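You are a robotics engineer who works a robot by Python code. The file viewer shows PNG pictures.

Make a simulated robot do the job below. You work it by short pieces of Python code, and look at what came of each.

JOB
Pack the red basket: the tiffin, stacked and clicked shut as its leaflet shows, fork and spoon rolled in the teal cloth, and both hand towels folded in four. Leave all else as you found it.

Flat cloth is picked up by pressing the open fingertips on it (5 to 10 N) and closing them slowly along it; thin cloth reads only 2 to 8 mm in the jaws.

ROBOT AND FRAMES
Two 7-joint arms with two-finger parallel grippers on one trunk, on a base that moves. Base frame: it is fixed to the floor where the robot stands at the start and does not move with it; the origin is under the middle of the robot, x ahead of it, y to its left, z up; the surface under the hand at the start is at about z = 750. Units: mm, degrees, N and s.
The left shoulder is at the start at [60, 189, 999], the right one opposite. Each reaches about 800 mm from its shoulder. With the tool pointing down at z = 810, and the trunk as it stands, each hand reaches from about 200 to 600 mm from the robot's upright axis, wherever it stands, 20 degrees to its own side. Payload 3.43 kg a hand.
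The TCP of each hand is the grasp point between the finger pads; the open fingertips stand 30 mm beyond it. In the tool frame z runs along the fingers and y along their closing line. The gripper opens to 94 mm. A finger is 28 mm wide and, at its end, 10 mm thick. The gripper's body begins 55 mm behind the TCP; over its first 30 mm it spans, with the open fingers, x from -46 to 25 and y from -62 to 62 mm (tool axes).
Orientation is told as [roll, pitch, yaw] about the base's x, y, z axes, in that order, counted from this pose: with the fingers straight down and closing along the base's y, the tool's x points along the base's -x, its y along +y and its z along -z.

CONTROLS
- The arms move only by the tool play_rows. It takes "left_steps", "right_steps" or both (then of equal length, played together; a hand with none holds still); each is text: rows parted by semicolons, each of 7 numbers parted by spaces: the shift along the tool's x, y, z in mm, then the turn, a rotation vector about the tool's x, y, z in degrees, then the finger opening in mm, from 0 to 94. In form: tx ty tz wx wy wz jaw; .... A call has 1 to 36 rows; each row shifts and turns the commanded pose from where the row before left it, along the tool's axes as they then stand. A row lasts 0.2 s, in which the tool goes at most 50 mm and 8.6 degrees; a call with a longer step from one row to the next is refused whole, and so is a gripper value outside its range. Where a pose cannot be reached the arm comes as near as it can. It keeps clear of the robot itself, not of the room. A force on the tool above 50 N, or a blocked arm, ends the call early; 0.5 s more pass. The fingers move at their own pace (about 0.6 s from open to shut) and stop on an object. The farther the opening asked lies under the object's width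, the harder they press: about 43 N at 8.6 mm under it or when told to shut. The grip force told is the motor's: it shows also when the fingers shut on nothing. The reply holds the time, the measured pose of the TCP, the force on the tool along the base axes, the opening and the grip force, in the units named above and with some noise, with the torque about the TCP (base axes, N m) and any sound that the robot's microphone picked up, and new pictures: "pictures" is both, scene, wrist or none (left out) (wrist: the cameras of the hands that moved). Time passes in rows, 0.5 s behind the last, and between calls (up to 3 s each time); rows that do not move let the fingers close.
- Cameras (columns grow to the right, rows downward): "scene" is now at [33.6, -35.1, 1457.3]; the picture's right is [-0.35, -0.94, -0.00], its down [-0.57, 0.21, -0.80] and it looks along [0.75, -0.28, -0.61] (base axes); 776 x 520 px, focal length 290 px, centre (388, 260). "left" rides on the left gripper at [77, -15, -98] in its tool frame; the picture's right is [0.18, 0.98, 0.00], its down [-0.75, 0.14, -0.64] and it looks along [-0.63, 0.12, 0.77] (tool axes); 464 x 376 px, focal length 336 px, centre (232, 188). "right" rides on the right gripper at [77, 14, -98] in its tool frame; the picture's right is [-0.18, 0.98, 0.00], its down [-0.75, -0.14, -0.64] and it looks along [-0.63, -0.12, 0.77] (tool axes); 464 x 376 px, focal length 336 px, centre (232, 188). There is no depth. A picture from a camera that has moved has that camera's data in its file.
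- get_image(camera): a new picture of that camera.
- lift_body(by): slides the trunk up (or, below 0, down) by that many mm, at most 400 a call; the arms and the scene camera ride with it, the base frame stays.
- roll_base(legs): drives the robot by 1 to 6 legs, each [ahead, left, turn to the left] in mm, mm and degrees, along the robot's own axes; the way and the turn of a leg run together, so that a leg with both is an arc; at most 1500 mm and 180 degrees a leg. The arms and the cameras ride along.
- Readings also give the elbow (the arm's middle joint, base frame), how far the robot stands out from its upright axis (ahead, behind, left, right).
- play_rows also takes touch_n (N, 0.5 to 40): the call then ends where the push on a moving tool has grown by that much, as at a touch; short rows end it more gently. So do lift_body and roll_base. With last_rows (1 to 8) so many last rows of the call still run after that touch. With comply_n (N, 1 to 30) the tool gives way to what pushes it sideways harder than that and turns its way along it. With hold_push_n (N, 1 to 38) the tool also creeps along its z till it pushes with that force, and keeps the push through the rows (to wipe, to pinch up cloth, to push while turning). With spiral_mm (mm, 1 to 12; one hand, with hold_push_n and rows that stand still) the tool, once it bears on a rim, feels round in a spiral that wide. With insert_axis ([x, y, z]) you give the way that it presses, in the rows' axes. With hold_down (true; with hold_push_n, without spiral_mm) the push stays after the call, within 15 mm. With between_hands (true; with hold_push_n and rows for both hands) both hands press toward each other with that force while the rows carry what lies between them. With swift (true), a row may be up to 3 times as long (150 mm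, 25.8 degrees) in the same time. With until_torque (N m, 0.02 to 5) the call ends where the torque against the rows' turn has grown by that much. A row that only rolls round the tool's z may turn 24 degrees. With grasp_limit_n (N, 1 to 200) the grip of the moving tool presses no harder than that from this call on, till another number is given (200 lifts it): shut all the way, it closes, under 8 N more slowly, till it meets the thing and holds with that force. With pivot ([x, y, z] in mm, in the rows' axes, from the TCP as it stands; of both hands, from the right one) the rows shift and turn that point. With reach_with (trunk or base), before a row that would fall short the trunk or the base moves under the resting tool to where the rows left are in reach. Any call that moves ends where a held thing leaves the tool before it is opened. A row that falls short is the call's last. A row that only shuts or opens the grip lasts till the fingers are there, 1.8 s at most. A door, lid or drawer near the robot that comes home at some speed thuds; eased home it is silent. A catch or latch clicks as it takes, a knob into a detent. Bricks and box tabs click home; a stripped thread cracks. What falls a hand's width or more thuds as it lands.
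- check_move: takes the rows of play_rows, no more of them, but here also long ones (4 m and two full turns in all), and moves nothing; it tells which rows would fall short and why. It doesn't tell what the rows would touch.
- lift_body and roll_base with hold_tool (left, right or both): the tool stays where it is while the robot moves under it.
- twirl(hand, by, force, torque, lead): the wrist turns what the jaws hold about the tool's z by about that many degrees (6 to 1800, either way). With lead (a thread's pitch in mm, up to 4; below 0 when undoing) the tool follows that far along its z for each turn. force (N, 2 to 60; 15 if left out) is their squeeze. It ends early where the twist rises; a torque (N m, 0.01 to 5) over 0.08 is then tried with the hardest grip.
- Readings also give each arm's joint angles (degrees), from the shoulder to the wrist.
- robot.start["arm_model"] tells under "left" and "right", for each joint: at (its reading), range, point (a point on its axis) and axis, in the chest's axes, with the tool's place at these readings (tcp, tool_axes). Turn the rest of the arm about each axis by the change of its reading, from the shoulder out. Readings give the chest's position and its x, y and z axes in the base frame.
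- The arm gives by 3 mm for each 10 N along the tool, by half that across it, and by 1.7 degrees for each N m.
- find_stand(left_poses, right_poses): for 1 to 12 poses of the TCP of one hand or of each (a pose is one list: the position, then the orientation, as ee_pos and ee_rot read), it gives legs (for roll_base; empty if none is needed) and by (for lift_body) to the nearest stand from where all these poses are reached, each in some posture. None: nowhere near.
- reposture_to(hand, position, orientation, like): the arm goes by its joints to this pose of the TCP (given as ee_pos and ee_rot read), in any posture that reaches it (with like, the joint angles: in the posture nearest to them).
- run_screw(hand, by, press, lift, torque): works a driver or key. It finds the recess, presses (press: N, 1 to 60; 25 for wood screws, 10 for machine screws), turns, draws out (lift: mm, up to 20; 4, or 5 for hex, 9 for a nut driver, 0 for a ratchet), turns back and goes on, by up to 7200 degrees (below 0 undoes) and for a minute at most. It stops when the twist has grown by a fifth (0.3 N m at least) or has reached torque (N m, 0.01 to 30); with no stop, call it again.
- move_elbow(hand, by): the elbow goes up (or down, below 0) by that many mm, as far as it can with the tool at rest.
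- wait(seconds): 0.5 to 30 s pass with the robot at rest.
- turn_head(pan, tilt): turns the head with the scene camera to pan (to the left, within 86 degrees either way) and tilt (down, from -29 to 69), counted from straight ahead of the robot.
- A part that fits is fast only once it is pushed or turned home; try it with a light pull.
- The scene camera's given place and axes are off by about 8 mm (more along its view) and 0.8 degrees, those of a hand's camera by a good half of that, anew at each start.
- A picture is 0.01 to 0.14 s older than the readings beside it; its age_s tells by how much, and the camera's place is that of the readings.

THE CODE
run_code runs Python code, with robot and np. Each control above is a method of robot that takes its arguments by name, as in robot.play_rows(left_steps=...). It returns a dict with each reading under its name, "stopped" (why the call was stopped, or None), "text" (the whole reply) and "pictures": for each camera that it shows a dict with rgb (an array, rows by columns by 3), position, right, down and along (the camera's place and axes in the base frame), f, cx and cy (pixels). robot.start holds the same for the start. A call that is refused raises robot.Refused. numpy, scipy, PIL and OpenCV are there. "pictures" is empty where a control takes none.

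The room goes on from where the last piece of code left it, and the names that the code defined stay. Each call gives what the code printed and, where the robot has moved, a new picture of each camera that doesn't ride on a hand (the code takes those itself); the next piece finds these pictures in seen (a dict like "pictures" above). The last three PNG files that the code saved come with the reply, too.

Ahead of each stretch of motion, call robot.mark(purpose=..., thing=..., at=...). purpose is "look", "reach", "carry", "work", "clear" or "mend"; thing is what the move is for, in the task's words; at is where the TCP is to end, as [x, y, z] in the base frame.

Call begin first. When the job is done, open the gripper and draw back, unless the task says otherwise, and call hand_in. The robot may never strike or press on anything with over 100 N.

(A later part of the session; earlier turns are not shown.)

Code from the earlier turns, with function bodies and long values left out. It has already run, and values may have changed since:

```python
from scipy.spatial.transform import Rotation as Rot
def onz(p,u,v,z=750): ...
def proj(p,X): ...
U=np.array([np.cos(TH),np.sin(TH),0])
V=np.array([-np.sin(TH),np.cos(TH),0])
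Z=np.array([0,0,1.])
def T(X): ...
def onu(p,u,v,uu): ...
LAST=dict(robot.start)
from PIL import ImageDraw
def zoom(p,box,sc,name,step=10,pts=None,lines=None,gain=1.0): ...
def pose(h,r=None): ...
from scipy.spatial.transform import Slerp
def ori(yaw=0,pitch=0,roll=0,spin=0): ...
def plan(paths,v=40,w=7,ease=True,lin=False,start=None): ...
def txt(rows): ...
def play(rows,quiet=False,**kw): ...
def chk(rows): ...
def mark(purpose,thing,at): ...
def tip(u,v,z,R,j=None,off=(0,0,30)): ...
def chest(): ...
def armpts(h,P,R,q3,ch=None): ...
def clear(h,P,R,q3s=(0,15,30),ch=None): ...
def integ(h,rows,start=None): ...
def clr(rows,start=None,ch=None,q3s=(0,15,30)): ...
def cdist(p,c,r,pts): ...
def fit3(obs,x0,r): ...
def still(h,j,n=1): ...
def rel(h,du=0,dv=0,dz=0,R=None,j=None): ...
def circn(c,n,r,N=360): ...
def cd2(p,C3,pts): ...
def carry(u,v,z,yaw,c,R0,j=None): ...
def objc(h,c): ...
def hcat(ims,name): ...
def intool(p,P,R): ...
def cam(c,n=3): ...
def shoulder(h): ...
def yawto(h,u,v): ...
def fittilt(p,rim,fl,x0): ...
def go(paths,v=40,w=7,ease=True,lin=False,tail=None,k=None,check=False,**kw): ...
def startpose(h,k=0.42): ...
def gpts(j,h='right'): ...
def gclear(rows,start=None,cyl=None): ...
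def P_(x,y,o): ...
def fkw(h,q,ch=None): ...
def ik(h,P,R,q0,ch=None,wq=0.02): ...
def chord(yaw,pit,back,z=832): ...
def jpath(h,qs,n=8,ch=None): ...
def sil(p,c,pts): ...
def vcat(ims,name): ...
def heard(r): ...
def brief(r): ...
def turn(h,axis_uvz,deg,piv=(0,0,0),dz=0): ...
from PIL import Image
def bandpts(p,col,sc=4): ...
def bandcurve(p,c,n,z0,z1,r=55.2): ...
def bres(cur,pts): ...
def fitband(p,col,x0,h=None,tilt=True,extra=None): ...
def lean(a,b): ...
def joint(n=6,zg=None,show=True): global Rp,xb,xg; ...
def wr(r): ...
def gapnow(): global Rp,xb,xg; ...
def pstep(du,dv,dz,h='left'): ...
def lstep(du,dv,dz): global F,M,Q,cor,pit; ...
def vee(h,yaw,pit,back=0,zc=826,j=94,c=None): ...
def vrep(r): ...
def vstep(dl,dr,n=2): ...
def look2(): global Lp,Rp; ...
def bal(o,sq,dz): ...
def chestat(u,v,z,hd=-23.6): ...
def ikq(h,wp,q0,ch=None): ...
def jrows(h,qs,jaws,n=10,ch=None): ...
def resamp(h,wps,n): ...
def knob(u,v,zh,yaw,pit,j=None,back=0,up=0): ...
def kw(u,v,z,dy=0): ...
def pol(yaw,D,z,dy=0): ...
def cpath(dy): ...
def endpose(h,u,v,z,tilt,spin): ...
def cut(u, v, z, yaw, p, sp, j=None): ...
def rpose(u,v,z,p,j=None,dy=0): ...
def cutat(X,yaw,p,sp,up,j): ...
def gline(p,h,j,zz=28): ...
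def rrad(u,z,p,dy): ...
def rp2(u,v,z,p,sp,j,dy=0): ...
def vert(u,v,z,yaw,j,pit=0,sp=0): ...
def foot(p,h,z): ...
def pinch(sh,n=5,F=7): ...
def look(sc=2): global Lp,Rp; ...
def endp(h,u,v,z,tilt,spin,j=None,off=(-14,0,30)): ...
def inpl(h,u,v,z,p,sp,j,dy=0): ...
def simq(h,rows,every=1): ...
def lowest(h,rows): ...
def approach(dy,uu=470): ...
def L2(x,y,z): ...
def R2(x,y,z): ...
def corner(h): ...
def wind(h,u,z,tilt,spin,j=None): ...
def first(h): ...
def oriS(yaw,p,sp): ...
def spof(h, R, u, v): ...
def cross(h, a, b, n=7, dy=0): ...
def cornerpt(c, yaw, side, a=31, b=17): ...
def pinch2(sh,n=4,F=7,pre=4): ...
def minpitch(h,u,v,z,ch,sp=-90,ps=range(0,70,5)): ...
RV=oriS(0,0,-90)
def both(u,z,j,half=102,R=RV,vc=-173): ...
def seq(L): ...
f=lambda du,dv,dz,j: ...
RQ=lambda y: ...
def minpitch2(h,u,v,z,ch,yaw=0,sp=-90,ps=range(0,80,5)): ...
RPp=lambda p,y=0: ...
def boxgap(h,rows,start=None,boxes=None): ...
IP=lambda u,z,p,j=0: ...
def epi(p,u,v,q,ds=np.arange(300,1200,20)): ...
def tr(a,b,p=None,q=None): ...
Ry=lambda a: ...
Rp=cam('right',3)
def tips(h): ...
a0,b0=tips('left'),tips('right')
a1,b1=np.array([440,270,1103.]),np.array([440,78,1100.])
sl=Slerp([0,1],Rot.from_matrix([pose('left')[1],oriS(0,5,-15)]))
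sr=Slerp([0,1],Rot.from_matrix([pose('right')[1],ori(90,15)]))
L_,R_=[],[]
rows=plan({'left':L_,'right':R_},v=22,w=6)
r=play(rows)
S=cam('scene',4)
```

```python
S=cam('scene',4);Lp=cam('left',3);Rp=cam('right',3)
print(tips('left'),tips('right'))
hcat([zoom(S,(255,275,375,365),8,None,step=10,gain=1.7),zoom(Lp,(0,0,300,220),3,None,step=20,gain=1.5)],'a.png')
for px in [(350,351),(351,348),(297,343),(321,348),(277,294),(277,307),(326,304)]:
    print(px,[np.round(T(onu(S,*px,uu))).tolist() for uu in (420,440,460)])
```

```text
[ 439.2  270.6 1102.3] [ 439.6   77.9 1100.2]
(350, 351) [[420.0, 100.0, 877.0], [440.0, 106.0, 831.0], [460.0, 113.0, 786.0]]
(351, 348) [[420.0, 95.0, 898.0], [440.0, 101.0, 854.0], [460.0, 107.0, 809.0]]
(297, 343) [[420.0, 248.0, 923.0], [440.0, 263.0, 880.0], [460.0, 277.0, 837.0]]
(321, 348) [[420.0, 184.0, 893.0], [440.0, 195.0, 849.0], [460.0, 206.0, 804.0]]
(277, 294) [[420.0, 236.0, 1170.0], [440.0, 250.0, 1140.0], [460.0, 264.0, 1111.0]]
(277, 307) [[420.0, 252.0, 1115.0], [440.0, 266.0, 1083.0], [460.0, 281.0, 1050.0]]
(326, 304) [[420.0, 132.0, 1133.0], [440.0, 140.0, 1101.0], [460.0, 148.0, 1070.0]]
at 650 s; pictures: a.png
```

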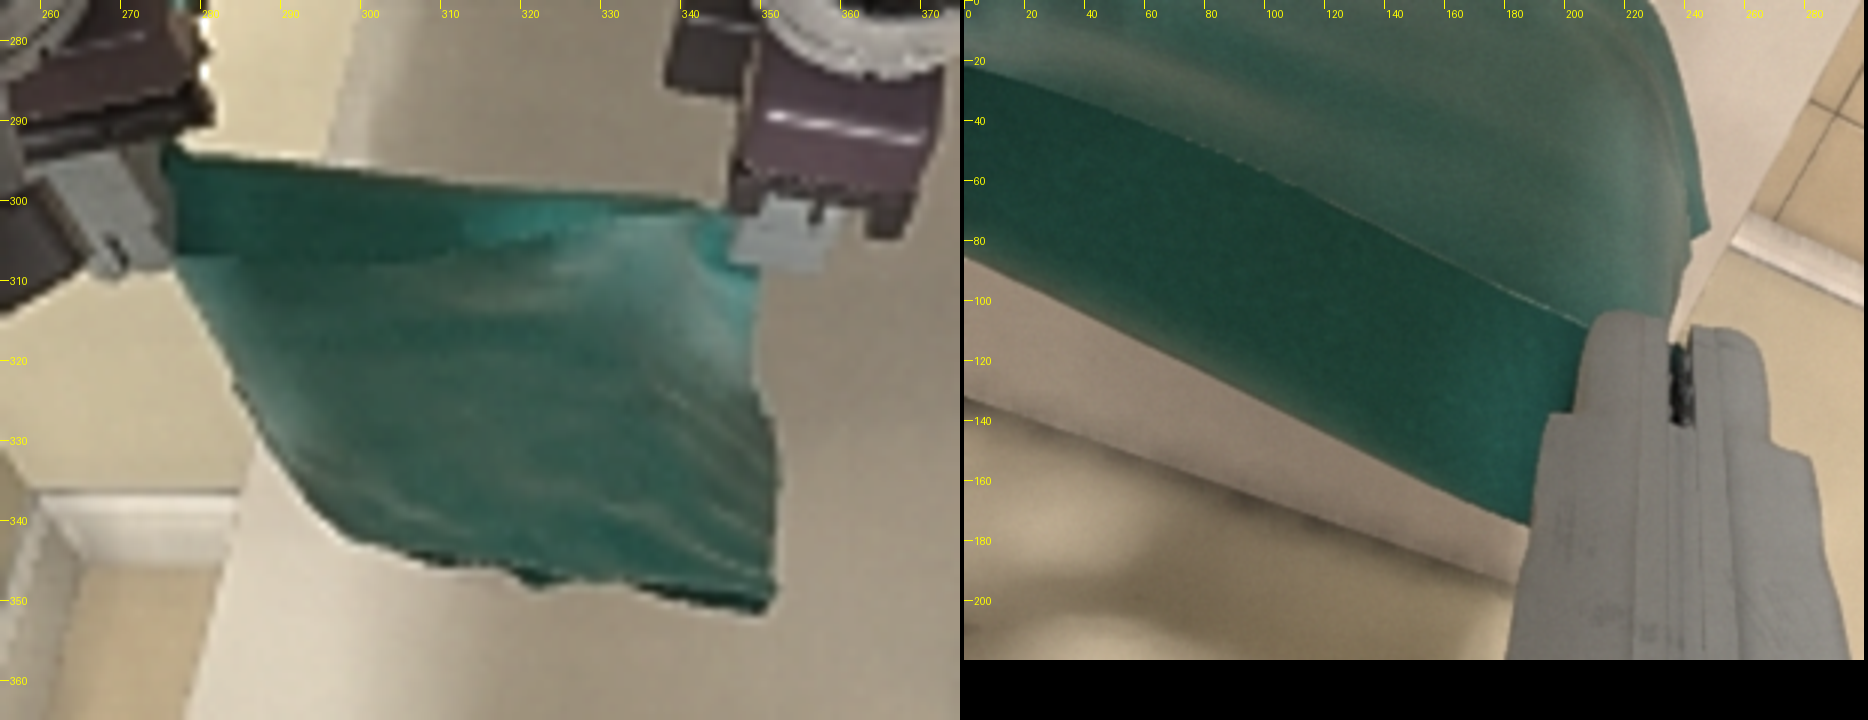

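```python
import cv2
def tealmask(p):
    a=p['rgb'].astype(float);return (a[...,1]>a[...,0]*1.08+3)&(a[...,2]>a[...,0]*0.95)
def fingermask(p):
    m=np.zeros(p['rgb'].shape[:2],bool);m[88:,200:282]=True;m[130:,180:312]=True;m[225:]=True;return m
def hull(pics,us,vs,z,maskf=tealmask):
    UU,VV=np.meshgrid(us,vs,indexing='ij');X=UU[...,None]*U+VV[...,None]*V+z*Z
    ok=np.ones(UU.shape,bool)
    for p in pics:
        m=maskf(p)
        if m.shape[1]==464: m=m|fingermask(p)
        q=np.round(proj(p,X)).astype(int);ins=(q[...,0]>=0)&(q[...,0]<m.shape[1])&(q[...,1]>=0)&(q[...,1]<m.shape[0])
        val=np.ones(UU.shape,bool);val[ins]=m[q[...,1][ins],q[...,0][ins]];ok&=val
    return ok
us=np.arange(540,340,-2);vs=np.arange(340,40,-2);ims=[]
for z in (1060,1020,980,940,900,860):
    h=hull([S,Lp,Rp],us,vs,z);im=Image.fromarray((h*200+30).astype(np.uint8)).convert('RGB').resize((300,200),0);d=ImageDraw.Draw(im);d.text((2,2),str(z),fill=(255,255,0))
    d.ellipse([340-270-2,98,340-270+2,102],fill='red');d.ellipse([340-78-2,98,340-78+2,102],fill='red');ims.append(im)
hcat(ims,'a.png')
zoom(Rp,(180,0,320,120),6,'b.png',step=10,gain=1.6)
print([np.round(T(onz(Lp,247,75,z))).tolist() for z in (1060,1020,980,940,900,860)])
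```

```text
[[431.0, 273.0, 1060.0], [448.0, 281.0, 1020.0], [466.0, 290.0, 980.0], [483.0, 299.0, 940.0], [501.0, 307.0, 900.0], [518.0, 316.0, 860.0]]
at 650 s; pictures: a.png, b.png
```

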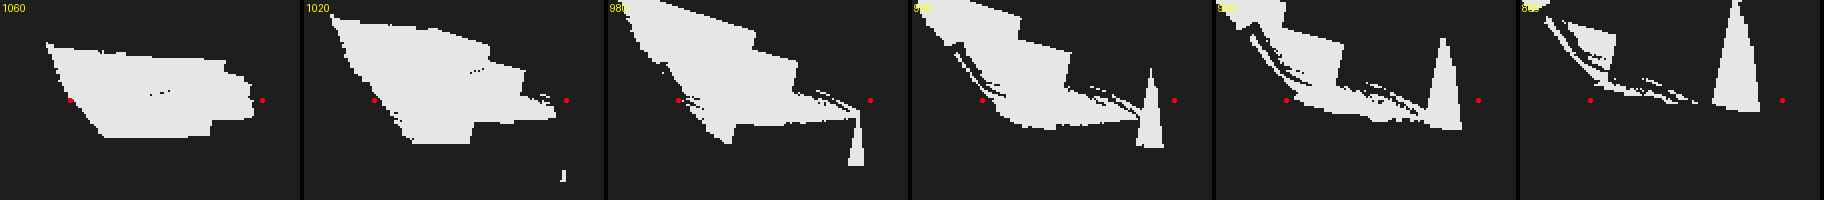

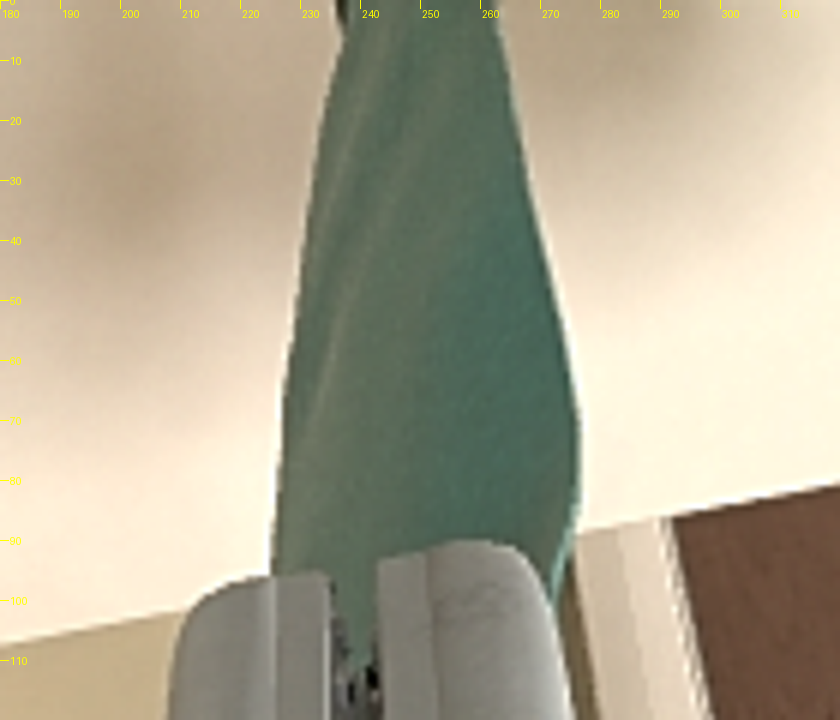

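```python
print(np.round(ori(90,0)-RV,2).max())
def shelfgap(h,rows,start=None):
    bx=[((594,-625,1080),(880,356,1106)),((603,-142,1100),(609,344,1175))]
    out=[]
    for (P,R),row in zip(integ(h,rows,start),rows):
        G=gpts(max(row[6],12),h);G=np.r_[G,[(x,y,z) for x in(-46,46) for y in(-45,0,45) for z in (-120,-180,-240,-300)]]
        Q=T(P+G@R.T);out.append(int(min(np.linalg.norm(np.maximum(0,np.maximum(np.array(lo)-Q,Q-np.array(hi))),axis=1).min() for lo,hi in bx)))
    print(h,'gap to shelf',out)
def lay(u,z,p,pl=None):
    return {'left':tip(u,273,z+3.5,oriS(0,p if pl is None else pl,-10),0),'right':tip(u,77,z,oriS(0,p,-90),0)}
wp1=seq([lay(500,1070,16),lay(560,1035,27)])
wp2=seq([lay(556,1008,27),lay(520,985,25),lay(430,905,20),lay(345,820,16),lay(300,764,15)])
rows1=plan(wp1,v=22,w=5)
rowsall=plan({h:wp1[h]+wp2[h] for h in wp1},v=25,w=6);chk(rowsall)
for h in rowsall: shelfgap(h,rowsall[h]);simq(h,rowsall[h],4)
clr(rowsall)
```

```text
0.0
23 rows: left hand would fall short: row 21, 22 (row 21: joint 3, 7 at its end (1 is at the shoulder); short by 14.0 mm and 1.0 degrees; another posture of the arm reaches the last pose; with reach_with the robot looks for a place from which the rows are in reach)
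left gap to shelf [108, 98, 87, 75, 59, 38, 31, 27, 40, 62, 80, 100, 121, 142, 163, 184, 205, 226, 247, 266, 284, 302, 312]
left [[4, 30, -6], [24, 13, -30], [64, 8, -69], [71, 8, -80], [129, 10, -145], [148, 19, -172, 6.1]] [39, 29, 95, 63, 143, 19, -172]
right gap to shelf [98, 90, 80, 69, 54, 33, 26, 22, 35, 56, 75, 95, 116, 137, 158, 179, 200, 222, 244, 266, 288, 311, 321]
right [[16, 36, -68], [-24, 31, -31], [-49, 22, -6], [-60, 18, 13], [-69, 15, 29], [-73, 14, 42]] [-64, 46, 74, 49, -73, 14, 46]
left clear min 33 at row 6 of 23, end 199; wrist dist max 370
right clear min 33 at row 6 of 23, end 299; wrist dist max 457
at 650 s; pictures: scene
```

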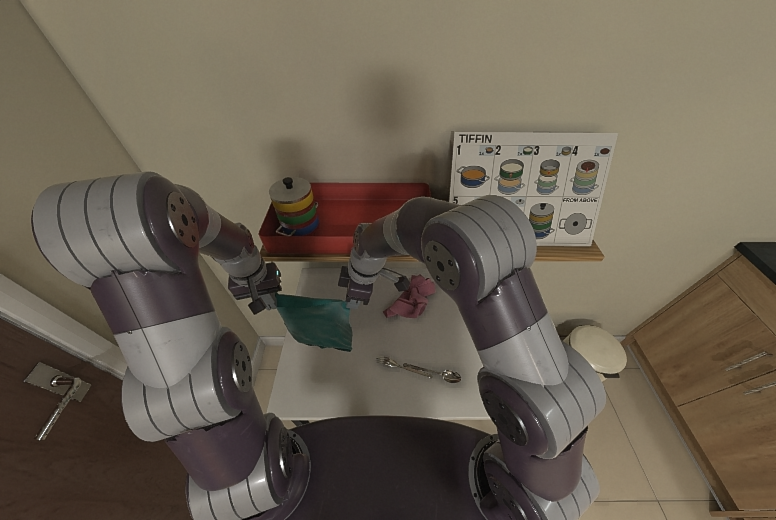

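```python
def lay(u,z,p,pl=None):
    y=yawto('left',u,273)
    return {'left':inpl('left',u,273,z+3.5,p if pl is None else pl,y-10,0),'right':tip(u,77,z,oriS(0,p,-90),0)}
for pls in [(16,25,25,22,14,4,0),(16,27,30,32,32,30,28)]:
    wp1=seq([lay(500,1070,16,pls[0]),lay(555,1035,27,pls[1])])
    wp2=seq([lay(552,1008,27,pls[2]),lay(516,985,25,pls[3]),lay(428,905,20,pls[4]),lay(345,820,16,pls[5]),lay(300,764,15,pls[6])])
    rowsall=plan({h:wp1[h]+wp2[h] for h in wp1},v=25,w=6);chk(rowsall)
    shelfgap('left',rowsall['left']);simq('left',rowsall['left'],2)
    clr(rowsall)
```

```text
23 rows: every row is in reach
left gap to shelf [107, 97, 86, 74, 58, 37, 30, 24, 39, 59, 77, 96, 116, 134, 152, 169, 186, 196, 207, 217, 227, 237, 240]
left [[3, 30, -5], [1, 21, -5], [0, 12, -4], [-4, 1, 1], [1, -5, -5], [0, -9, -5], [0, -14, -6], [0, -18, -8], [0, -20, -10], [0, -21, -12], [0, -23, -15], [0, -24, -18]] [28, 69, 23, 112, 0, -24, -18]
left clear min 35 at row 6 of 23, end 176; wrist dist max 369
right clear min 38 at row 6 of 23, end 299; wrist dist max 454
23 rows: every row is in reach
left gap to shelf [107, 97, 86, 74, 58, 39, 34, 32, 52, 75, 95, 116, 138, 161, 184, 206, 230, 252, 274, 296, 317, 338, 348]
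left [[3, 30, -5], [1, 21, -5], [0, 11, -4], [1, -4, -4], [0, -20, -4], [0, -32, -5], [0, -43, -6], [0, -53, -8], [0, -61, -10], [0, -68, -12], [0, -72, -15], [0, -74, -18]] [28, 77, 36, 112, 0, -74, -18]
left clear min 37 at row 6 of 23, end 173; wrist dist max 364
right clear min 37 at row 6 of 23, end 299; wrist dist max 454
at 650 s; pictures: scene
```

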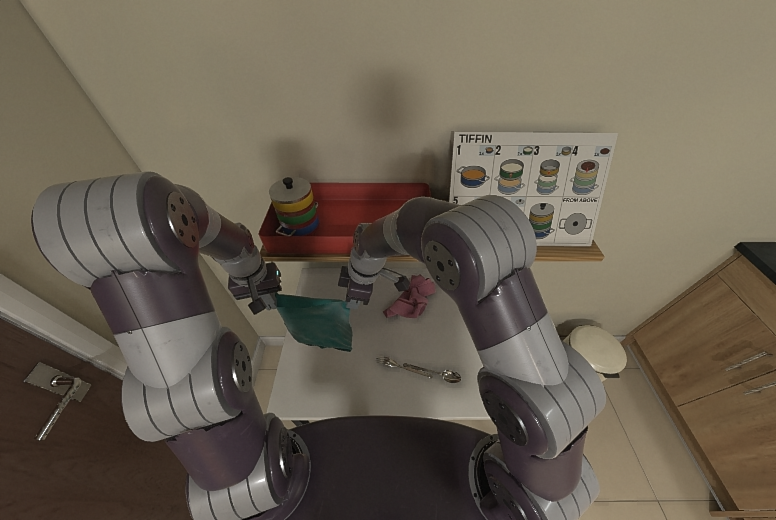

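```python
wp1=seq([lay(500,1070,16,16),lay(552,1035,27,25),lay(550,1008,27,25),lay(514,985,25,22),lay(470,948,22,18)])
mark('work','teal cloth, lay flat',(300,77,790))
r=go(wp1,v=22,w=6,check=True);brief(r)
S=cam('scene',4);look()
zoom(S,(250,250,430,400),5.5,'b.png',step=10,gain=1.5)
```

```text
left clear min 37 at row 7 of 14, end 114; wrist dist max 368
right clear min 40 at row 7 of 14, end 122; wrist dist max 452
left uvz [462.1 269.7 980.5] rot [  2.  -17.8   9.4] F [ 0.6 -0.9 -0.1] Tq [0.08, 0.08, 0.09] gap 1.7 grip 43.7 q [15.8, 39.7, 11.9, 121.8, 0.6, -11.4, -6.5] elb [ 336.8  233.3 1441.9]
right uvz [458.9  77.3 975.6] rot [-22.1   0.4  89.9] F [-0.5  0.4  0.1] Tq [-0.05, -0.02, -0.03] gap 1.7 grip 42.9 q [-45.7, 38.4, 30.4, 86.5, -61.3, 18.2, 13.5] elb [ 278.4  -25.8 1398. ]
  >> left joints allow a turn about the tool's z of: [160.0, -170.0]
  >> right joints allow a turn about the tool's z of: [190.0, -200.0]
  >> stops so far: 2, the hardest at 79 N
  left [462.1 269.7 980.5] F [ 0.6 -0.9 -0.1] Tq [0.08, 0.08, 0.09] gap 1.7 |  right [458.9  77.3 975.6] F [-0.5  0.4  0.1] Tq [-0.05, -0.02, -0.03] gap 1.7 |[]
at 654 s; pictures: scene, a.png, b.png
```

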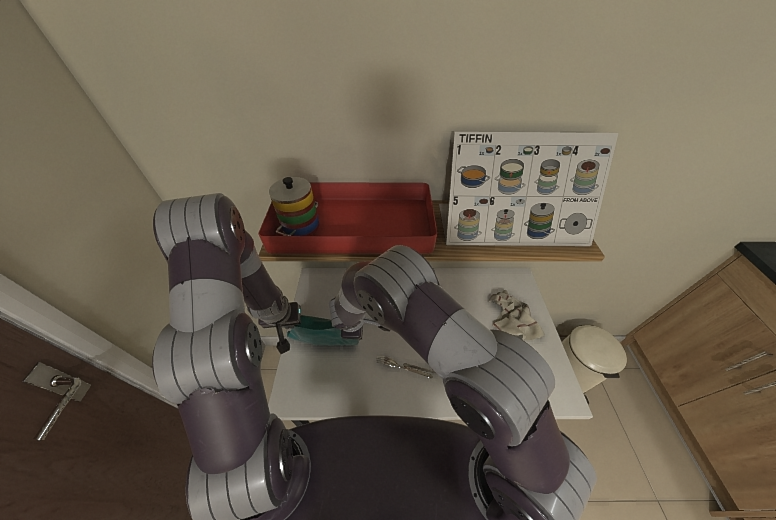

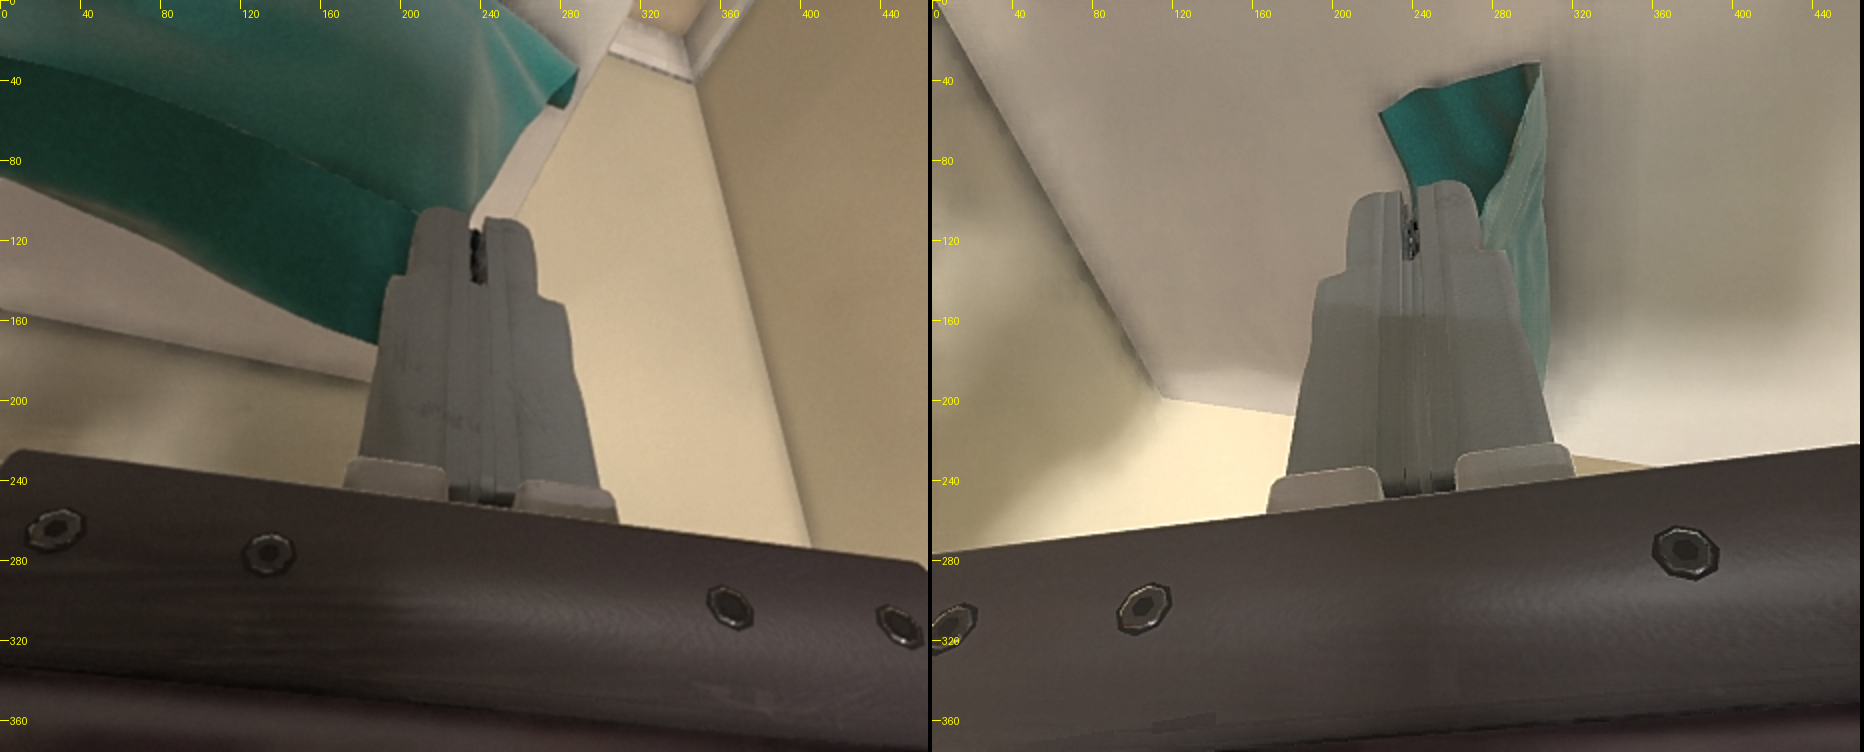

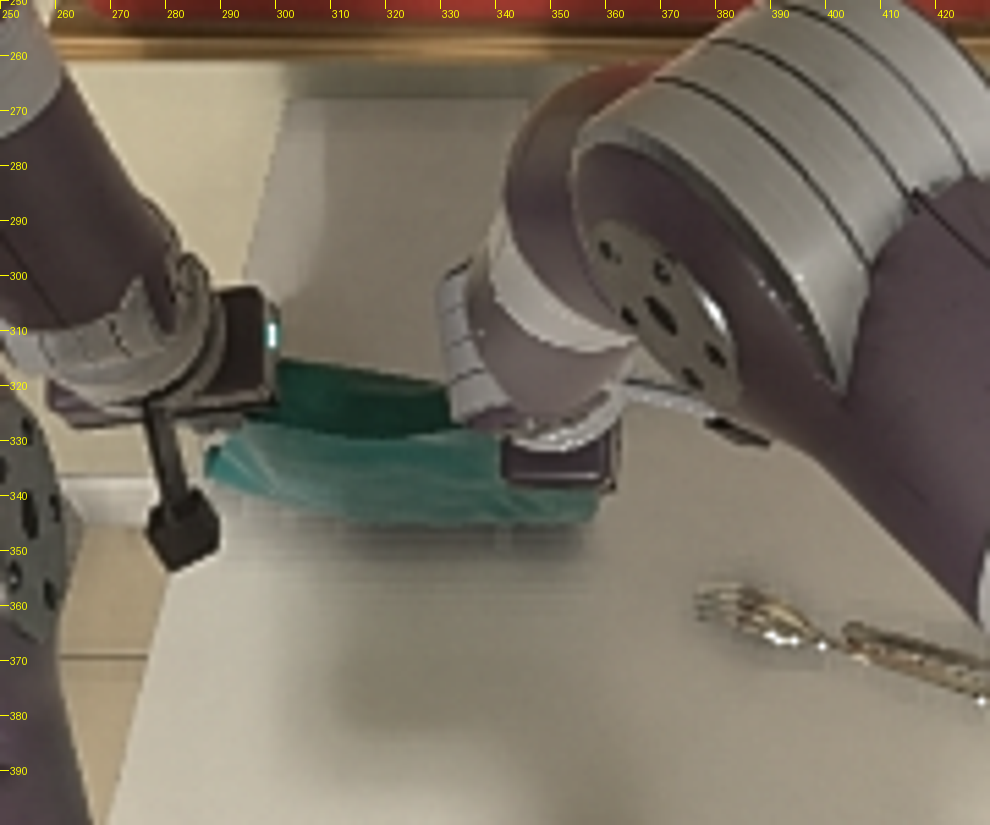

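```python
print(T(onz(Lp,289,35,765)),T(onz(Lp,283,54,756)),T(onz(Rp,224,57,753)),T(onz(Rp,303,31,755)))
def lay(u,z,p,pl,dv):
    y=yawto('left',u,273+dv)
    return {'left':inpl('left',u,273+dv,z+3.5,pl,y-5,0),'right':tip(u,77+dv,z,oriS(0,p,-90),0)}
wp2=seq([lay(425,900,20,13,-4),lay(352,822,18,7,-9),lay(312,775,18,5,-12),lay(302,759,18,4,-12)])
r=go(wp2,v=24,w=6,check=True);brief(r)
S=cam('scene',4);look()
zoom(S,(250,290,430,440),5.5,'b.png',step=10,gain=1.5)
```

```text
[525.2 342.2 765. ] [551.  349.9 756. ] [573.4 121.1 753. ] [492.2 101.1 755. ]
left clear min 121 at row 0 of 12, end 168; wrist dist max 324
right clear min 131 at row 0 of 12, end 303; wrist dist max 408
left uvz [308.2 260.4 805.5] rot [ 1.4 -4.6  5.1] F [ 0.4 -0.2  0.1] Tq [-0.01, 0.06, 0.05] gap 1.7 grip 43.0 q [24.1, 68.1, 25.1, 114.0, -0.3, -32.1, -18.5] elb [ 376.5  289.9 1267.2]
right uvz [302.8  64.5 804.3] rot [-18.    0.   89.6] F [-0.4  0.4  0.1] Tq [-0.05, -0.02, -0.03] gap 1.7 grip 42.8 q [-62.9, 43.3, 74.7, 53.2, -88.9, 16.0, 61.0] elb [ 203.6   -3.9 1262. ]
  >> left joints allow a turn about the tool's z of: [150.0, -190.0]
  >> right joints allow a turn about the tool's z of: [0.0, -280.0]
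  >> the right forearm leant on something, up to 33 N
  >> hardest press of base, trunk or arm so far: 31 N
  >> stops so far: 3, the hardest at 79 N
  >> stopped in row 12 (right hand): the arm was blocked (forearm on the robot's body); the commanded pose is now the measured one
STOPPED stopped in row 12 (right hand): the arm was blocked (forearm on the robot's body); the commanded pose is now the measured one
  left [308.2 260.4 805.5] F [ 0.4 -0.2  0.1] Tq [-0.01, 0.06, 0.05] gap 1.7 |  right [302.8  64.5 804.3] F [-0.4  0.4  0.1] Tq [-0.05, -0.02, -0.03] gap 1.7 |[] stopped in row 12 (right hand): the arm was blocked (forearm on the robot's body); the commanded pose is now the measured one
at 658 s; hardest press of base, trunk or arm so far: 31 N; pictures: scene, a.png, b.png
```

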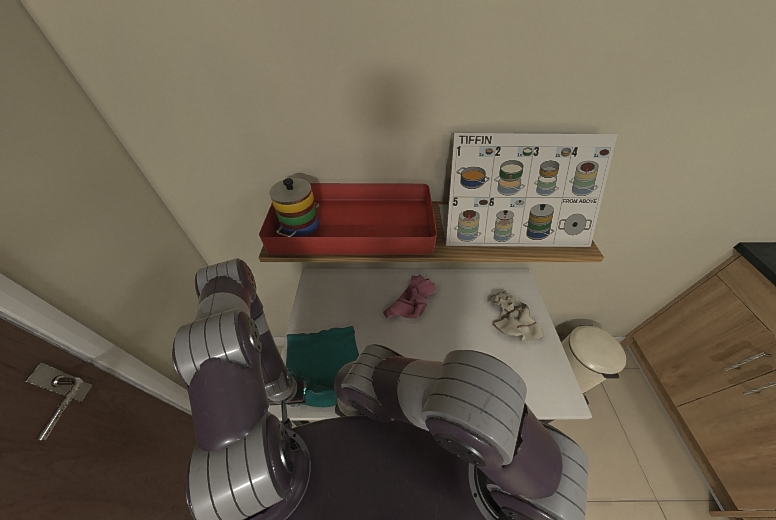

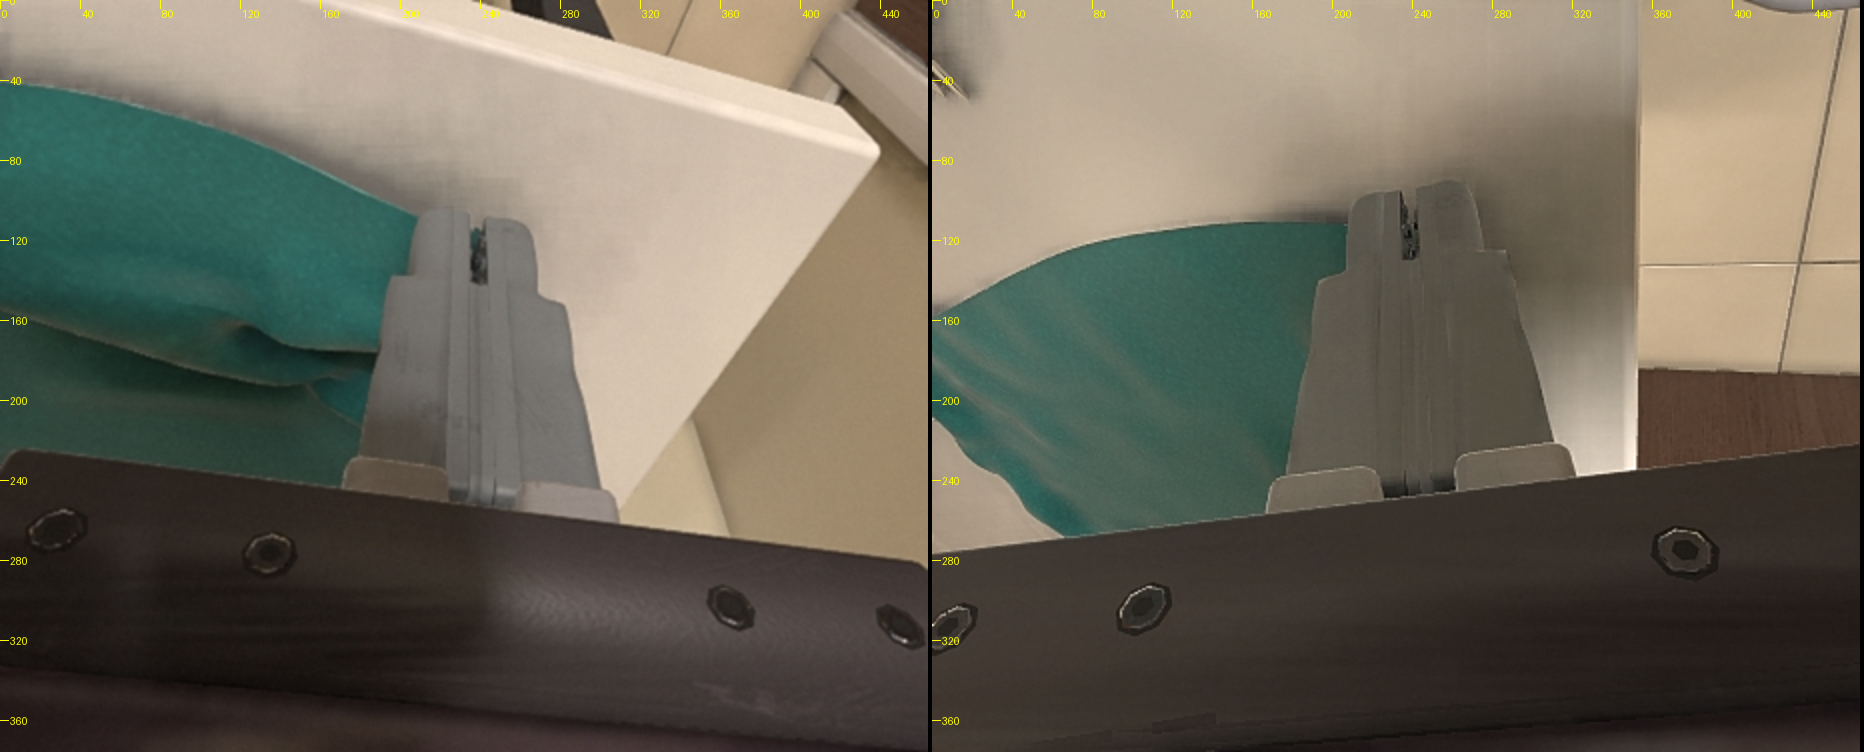

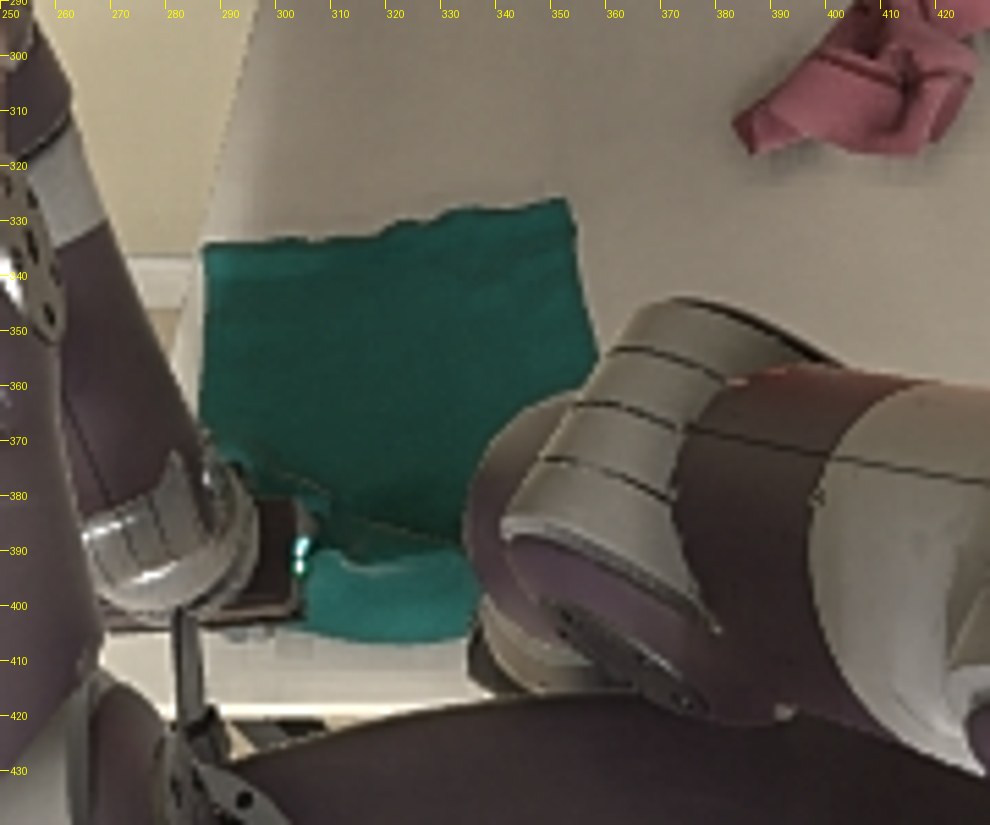

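```python
t=tips('right');print(t)
mark('clear','teal cloth',(400,-10,900))
wp={'right':[tip(t[0],t[1],t[2]-4,oriS(0,12,-90),20),tip(t[0]-2,t[1]-2,t[2]+12,oriS(0,6,-90),26),tip(t[0]+5,t[1]-15,t[2]+55,oriS(0,0,-90),30),tip(410,-10,880,oriS(0,0,-90),30)]}
rows=plan(wp,v=28,w=4);chk(rows);simq('right',rows['right'],2)
r=play(rows)
S=cam('scene',4);look()
zoom(S,(250,290,480,440),5,'b.png',step=10,gain=1.5)
```

```text
[312.1  64.5 775.8]
10 rows: every row is in reach
right [[-88, 14, 59], [-83, 7, 50], [-83, 0, 43], [-95, 0, 49, 2.0], [-164, -6, 108, 4.9]] [-32, 67, -12, 118, -164, -7, 106]
right uvz [402.4  -8.6 908.6] rot [-3.5 -1.3 90.1] F [-0.4  0.2  0. ] Tq [-0.03, -0.06, -0.01] gap 30.4 grip 0.0 q [-34.1, 66.4, -9.5, 119.1, -69.9, 0.9, 13.8] elb [ 343.3  -44.2 1382. ]
  >> right joints allow a turn about the tool's z of: [220.0, -210.0]
  >> the right forearm leant on something, up to 13 N
  >> hardest press of base, trunk or arm so far: 31 N
  >> stops so far: 3, the hardest at 79 N
at 662 s; hardest press of base, trunk or arm so far: 31 N; pictures: scene, a.png, b.png
```

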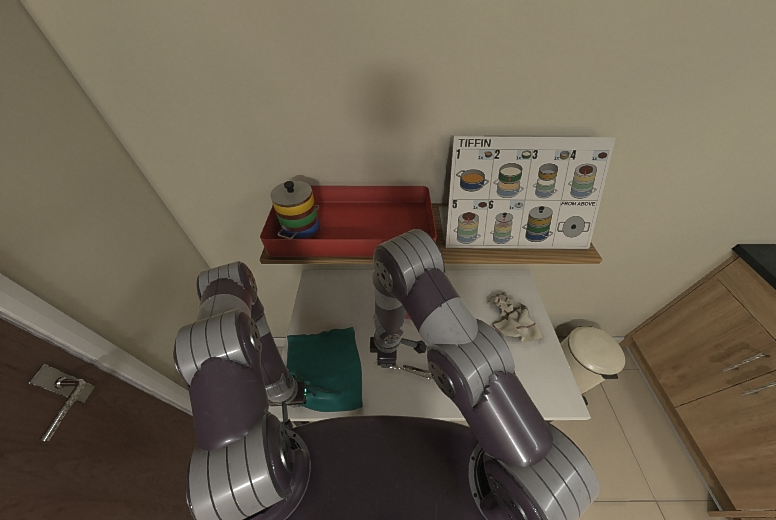

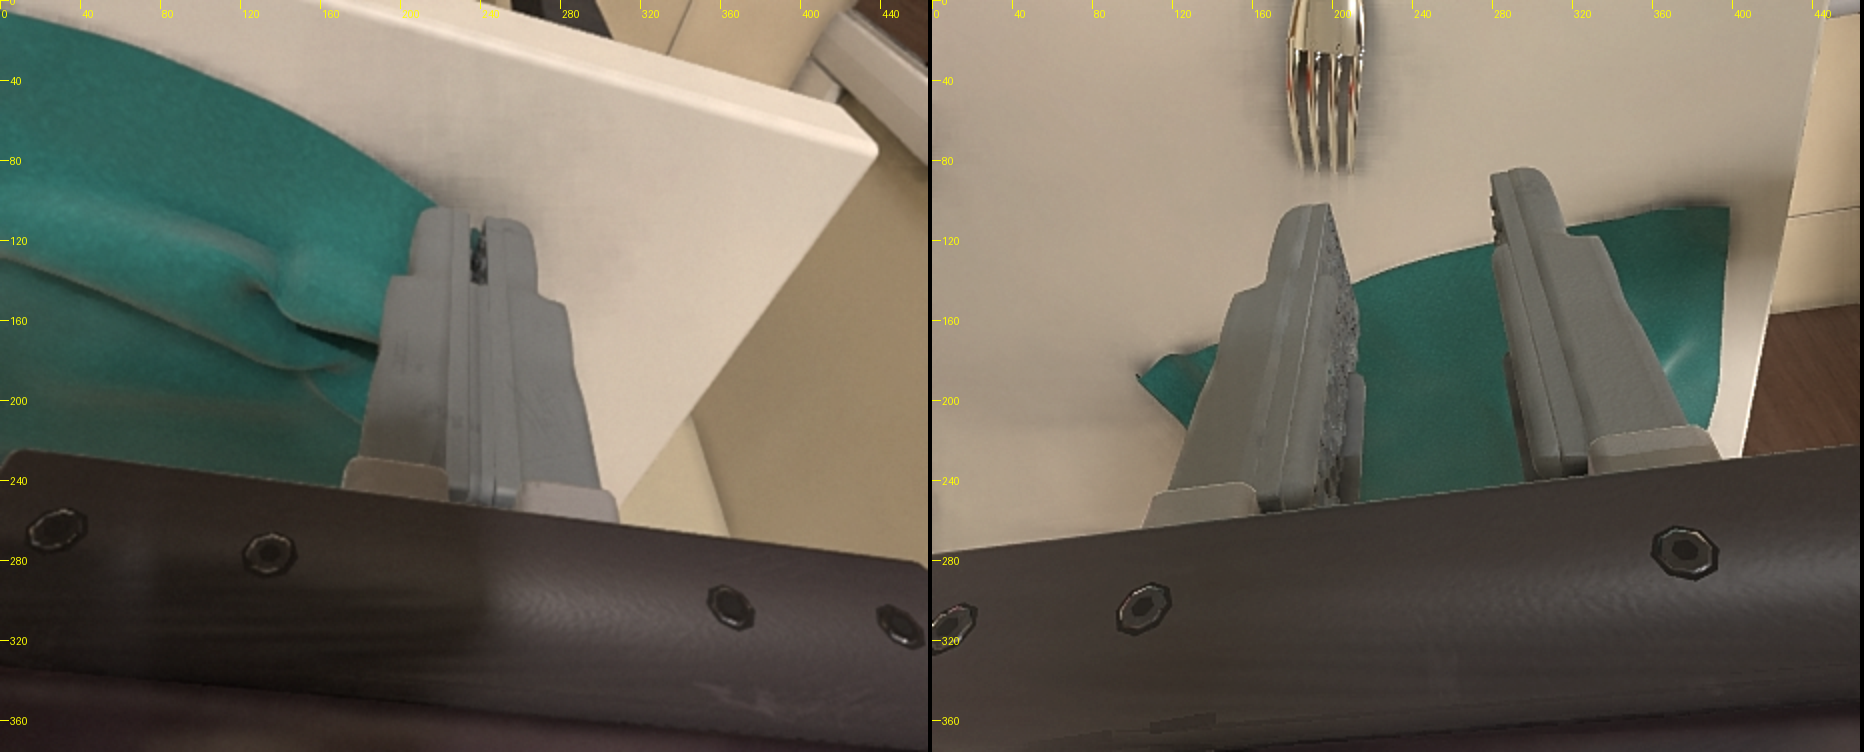

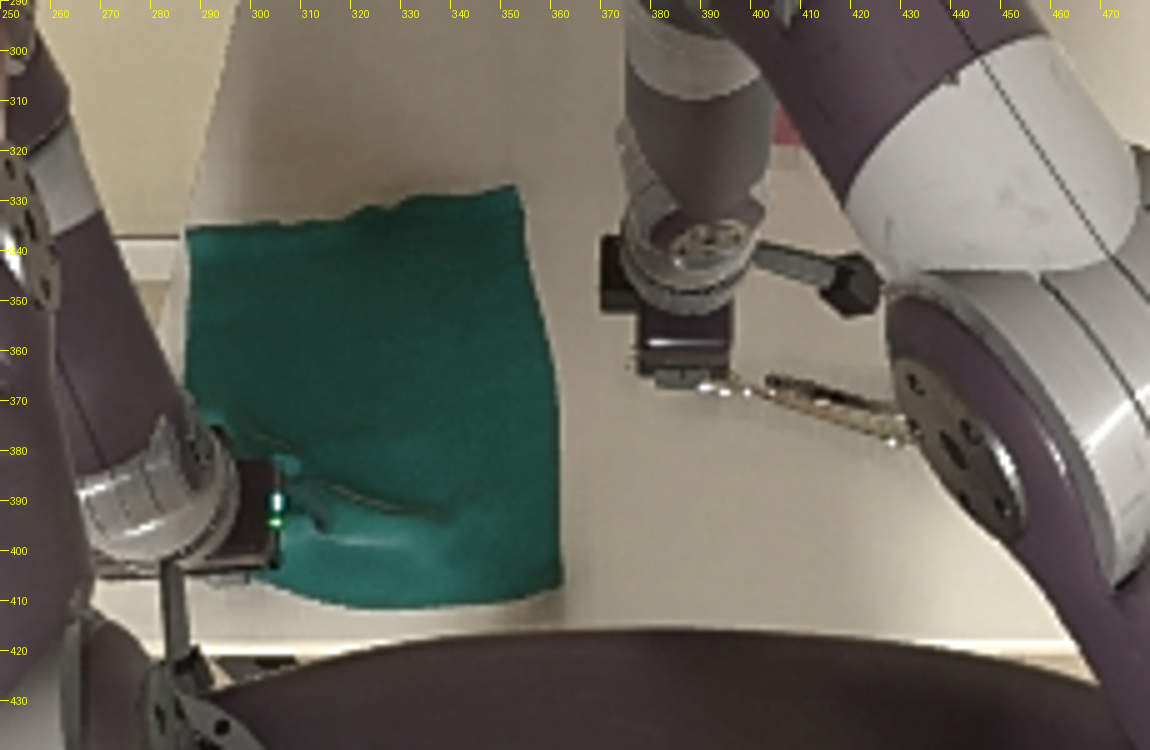

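```python
def topview(p,u0,u1,v0,v1,sc=2,z=753,gain=1.4,grid=50):
    us=u1-np.arange(int((u1-u0)*sc))/sc;vs=v1-np.arange(int((v1-v0)*sc))/sc
    UU,VV=np.meshgrid(us,vs,indexing='ij');q=proj(p,UU[...,None]*U+VV[...,None]*V+z*Z).astype(np.float32)
    a=cv2.remap(np.clip(p['rgb'].astype(np.float32)*gain,0,255),q[...,0],q[...,1],cv2.INTER_CUBIC);im=Image.fromarray(np.clip(a,0,255).astype(np.uint8));d=ImageDraw.Draw(im)
    for uu in range(-(-u0//grid)*grid,u1,grid):
        d.text((2,(u1-uu)*sc-5),str(uu),fill=(255,255,0))
        for vv in range(-(-v0//grid)*grid,v1,grid):
            x,y=(v1-vv)*sc,(u1-uu)*sc;d.line([(x-3,y),(x+3,y)],fill=(255,255,0));d.line([(x,y-3),(x,y+3)],fill=(255,255,0))
    for vv in range(-(-v0//grid)*grid,v1,grid): d.text(((v1-vv)*sc-8,2),str(vv),fill=(255,255,0))
    return im
topview(S,250,620,-280,380,2.2).save('a.png')
print([k for k in LAST if 'chest' in k], [LAST[k] for k in LAST if 'chest' in k])
print(T(onz(Rp,398,103,756)),T(onz(Rp,103,187,756)),T(onz(Rp,198,86,765)))
```

```text
['chest position', 'chest axes'] [[28.3, -34.4, 1259.7], [[0.9152, -0.4029, -0.0016], [0.4029, 0.9152, -0.0012], [0.0019, 0.0005, 1.0]]]
[299.   65.1 756. ] [571.6 117.5 756. ] [447.2  23.6 765. ]
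at 662 s; hardest press of base, trunk or arm so far: 31 N; pictures: a.png
```

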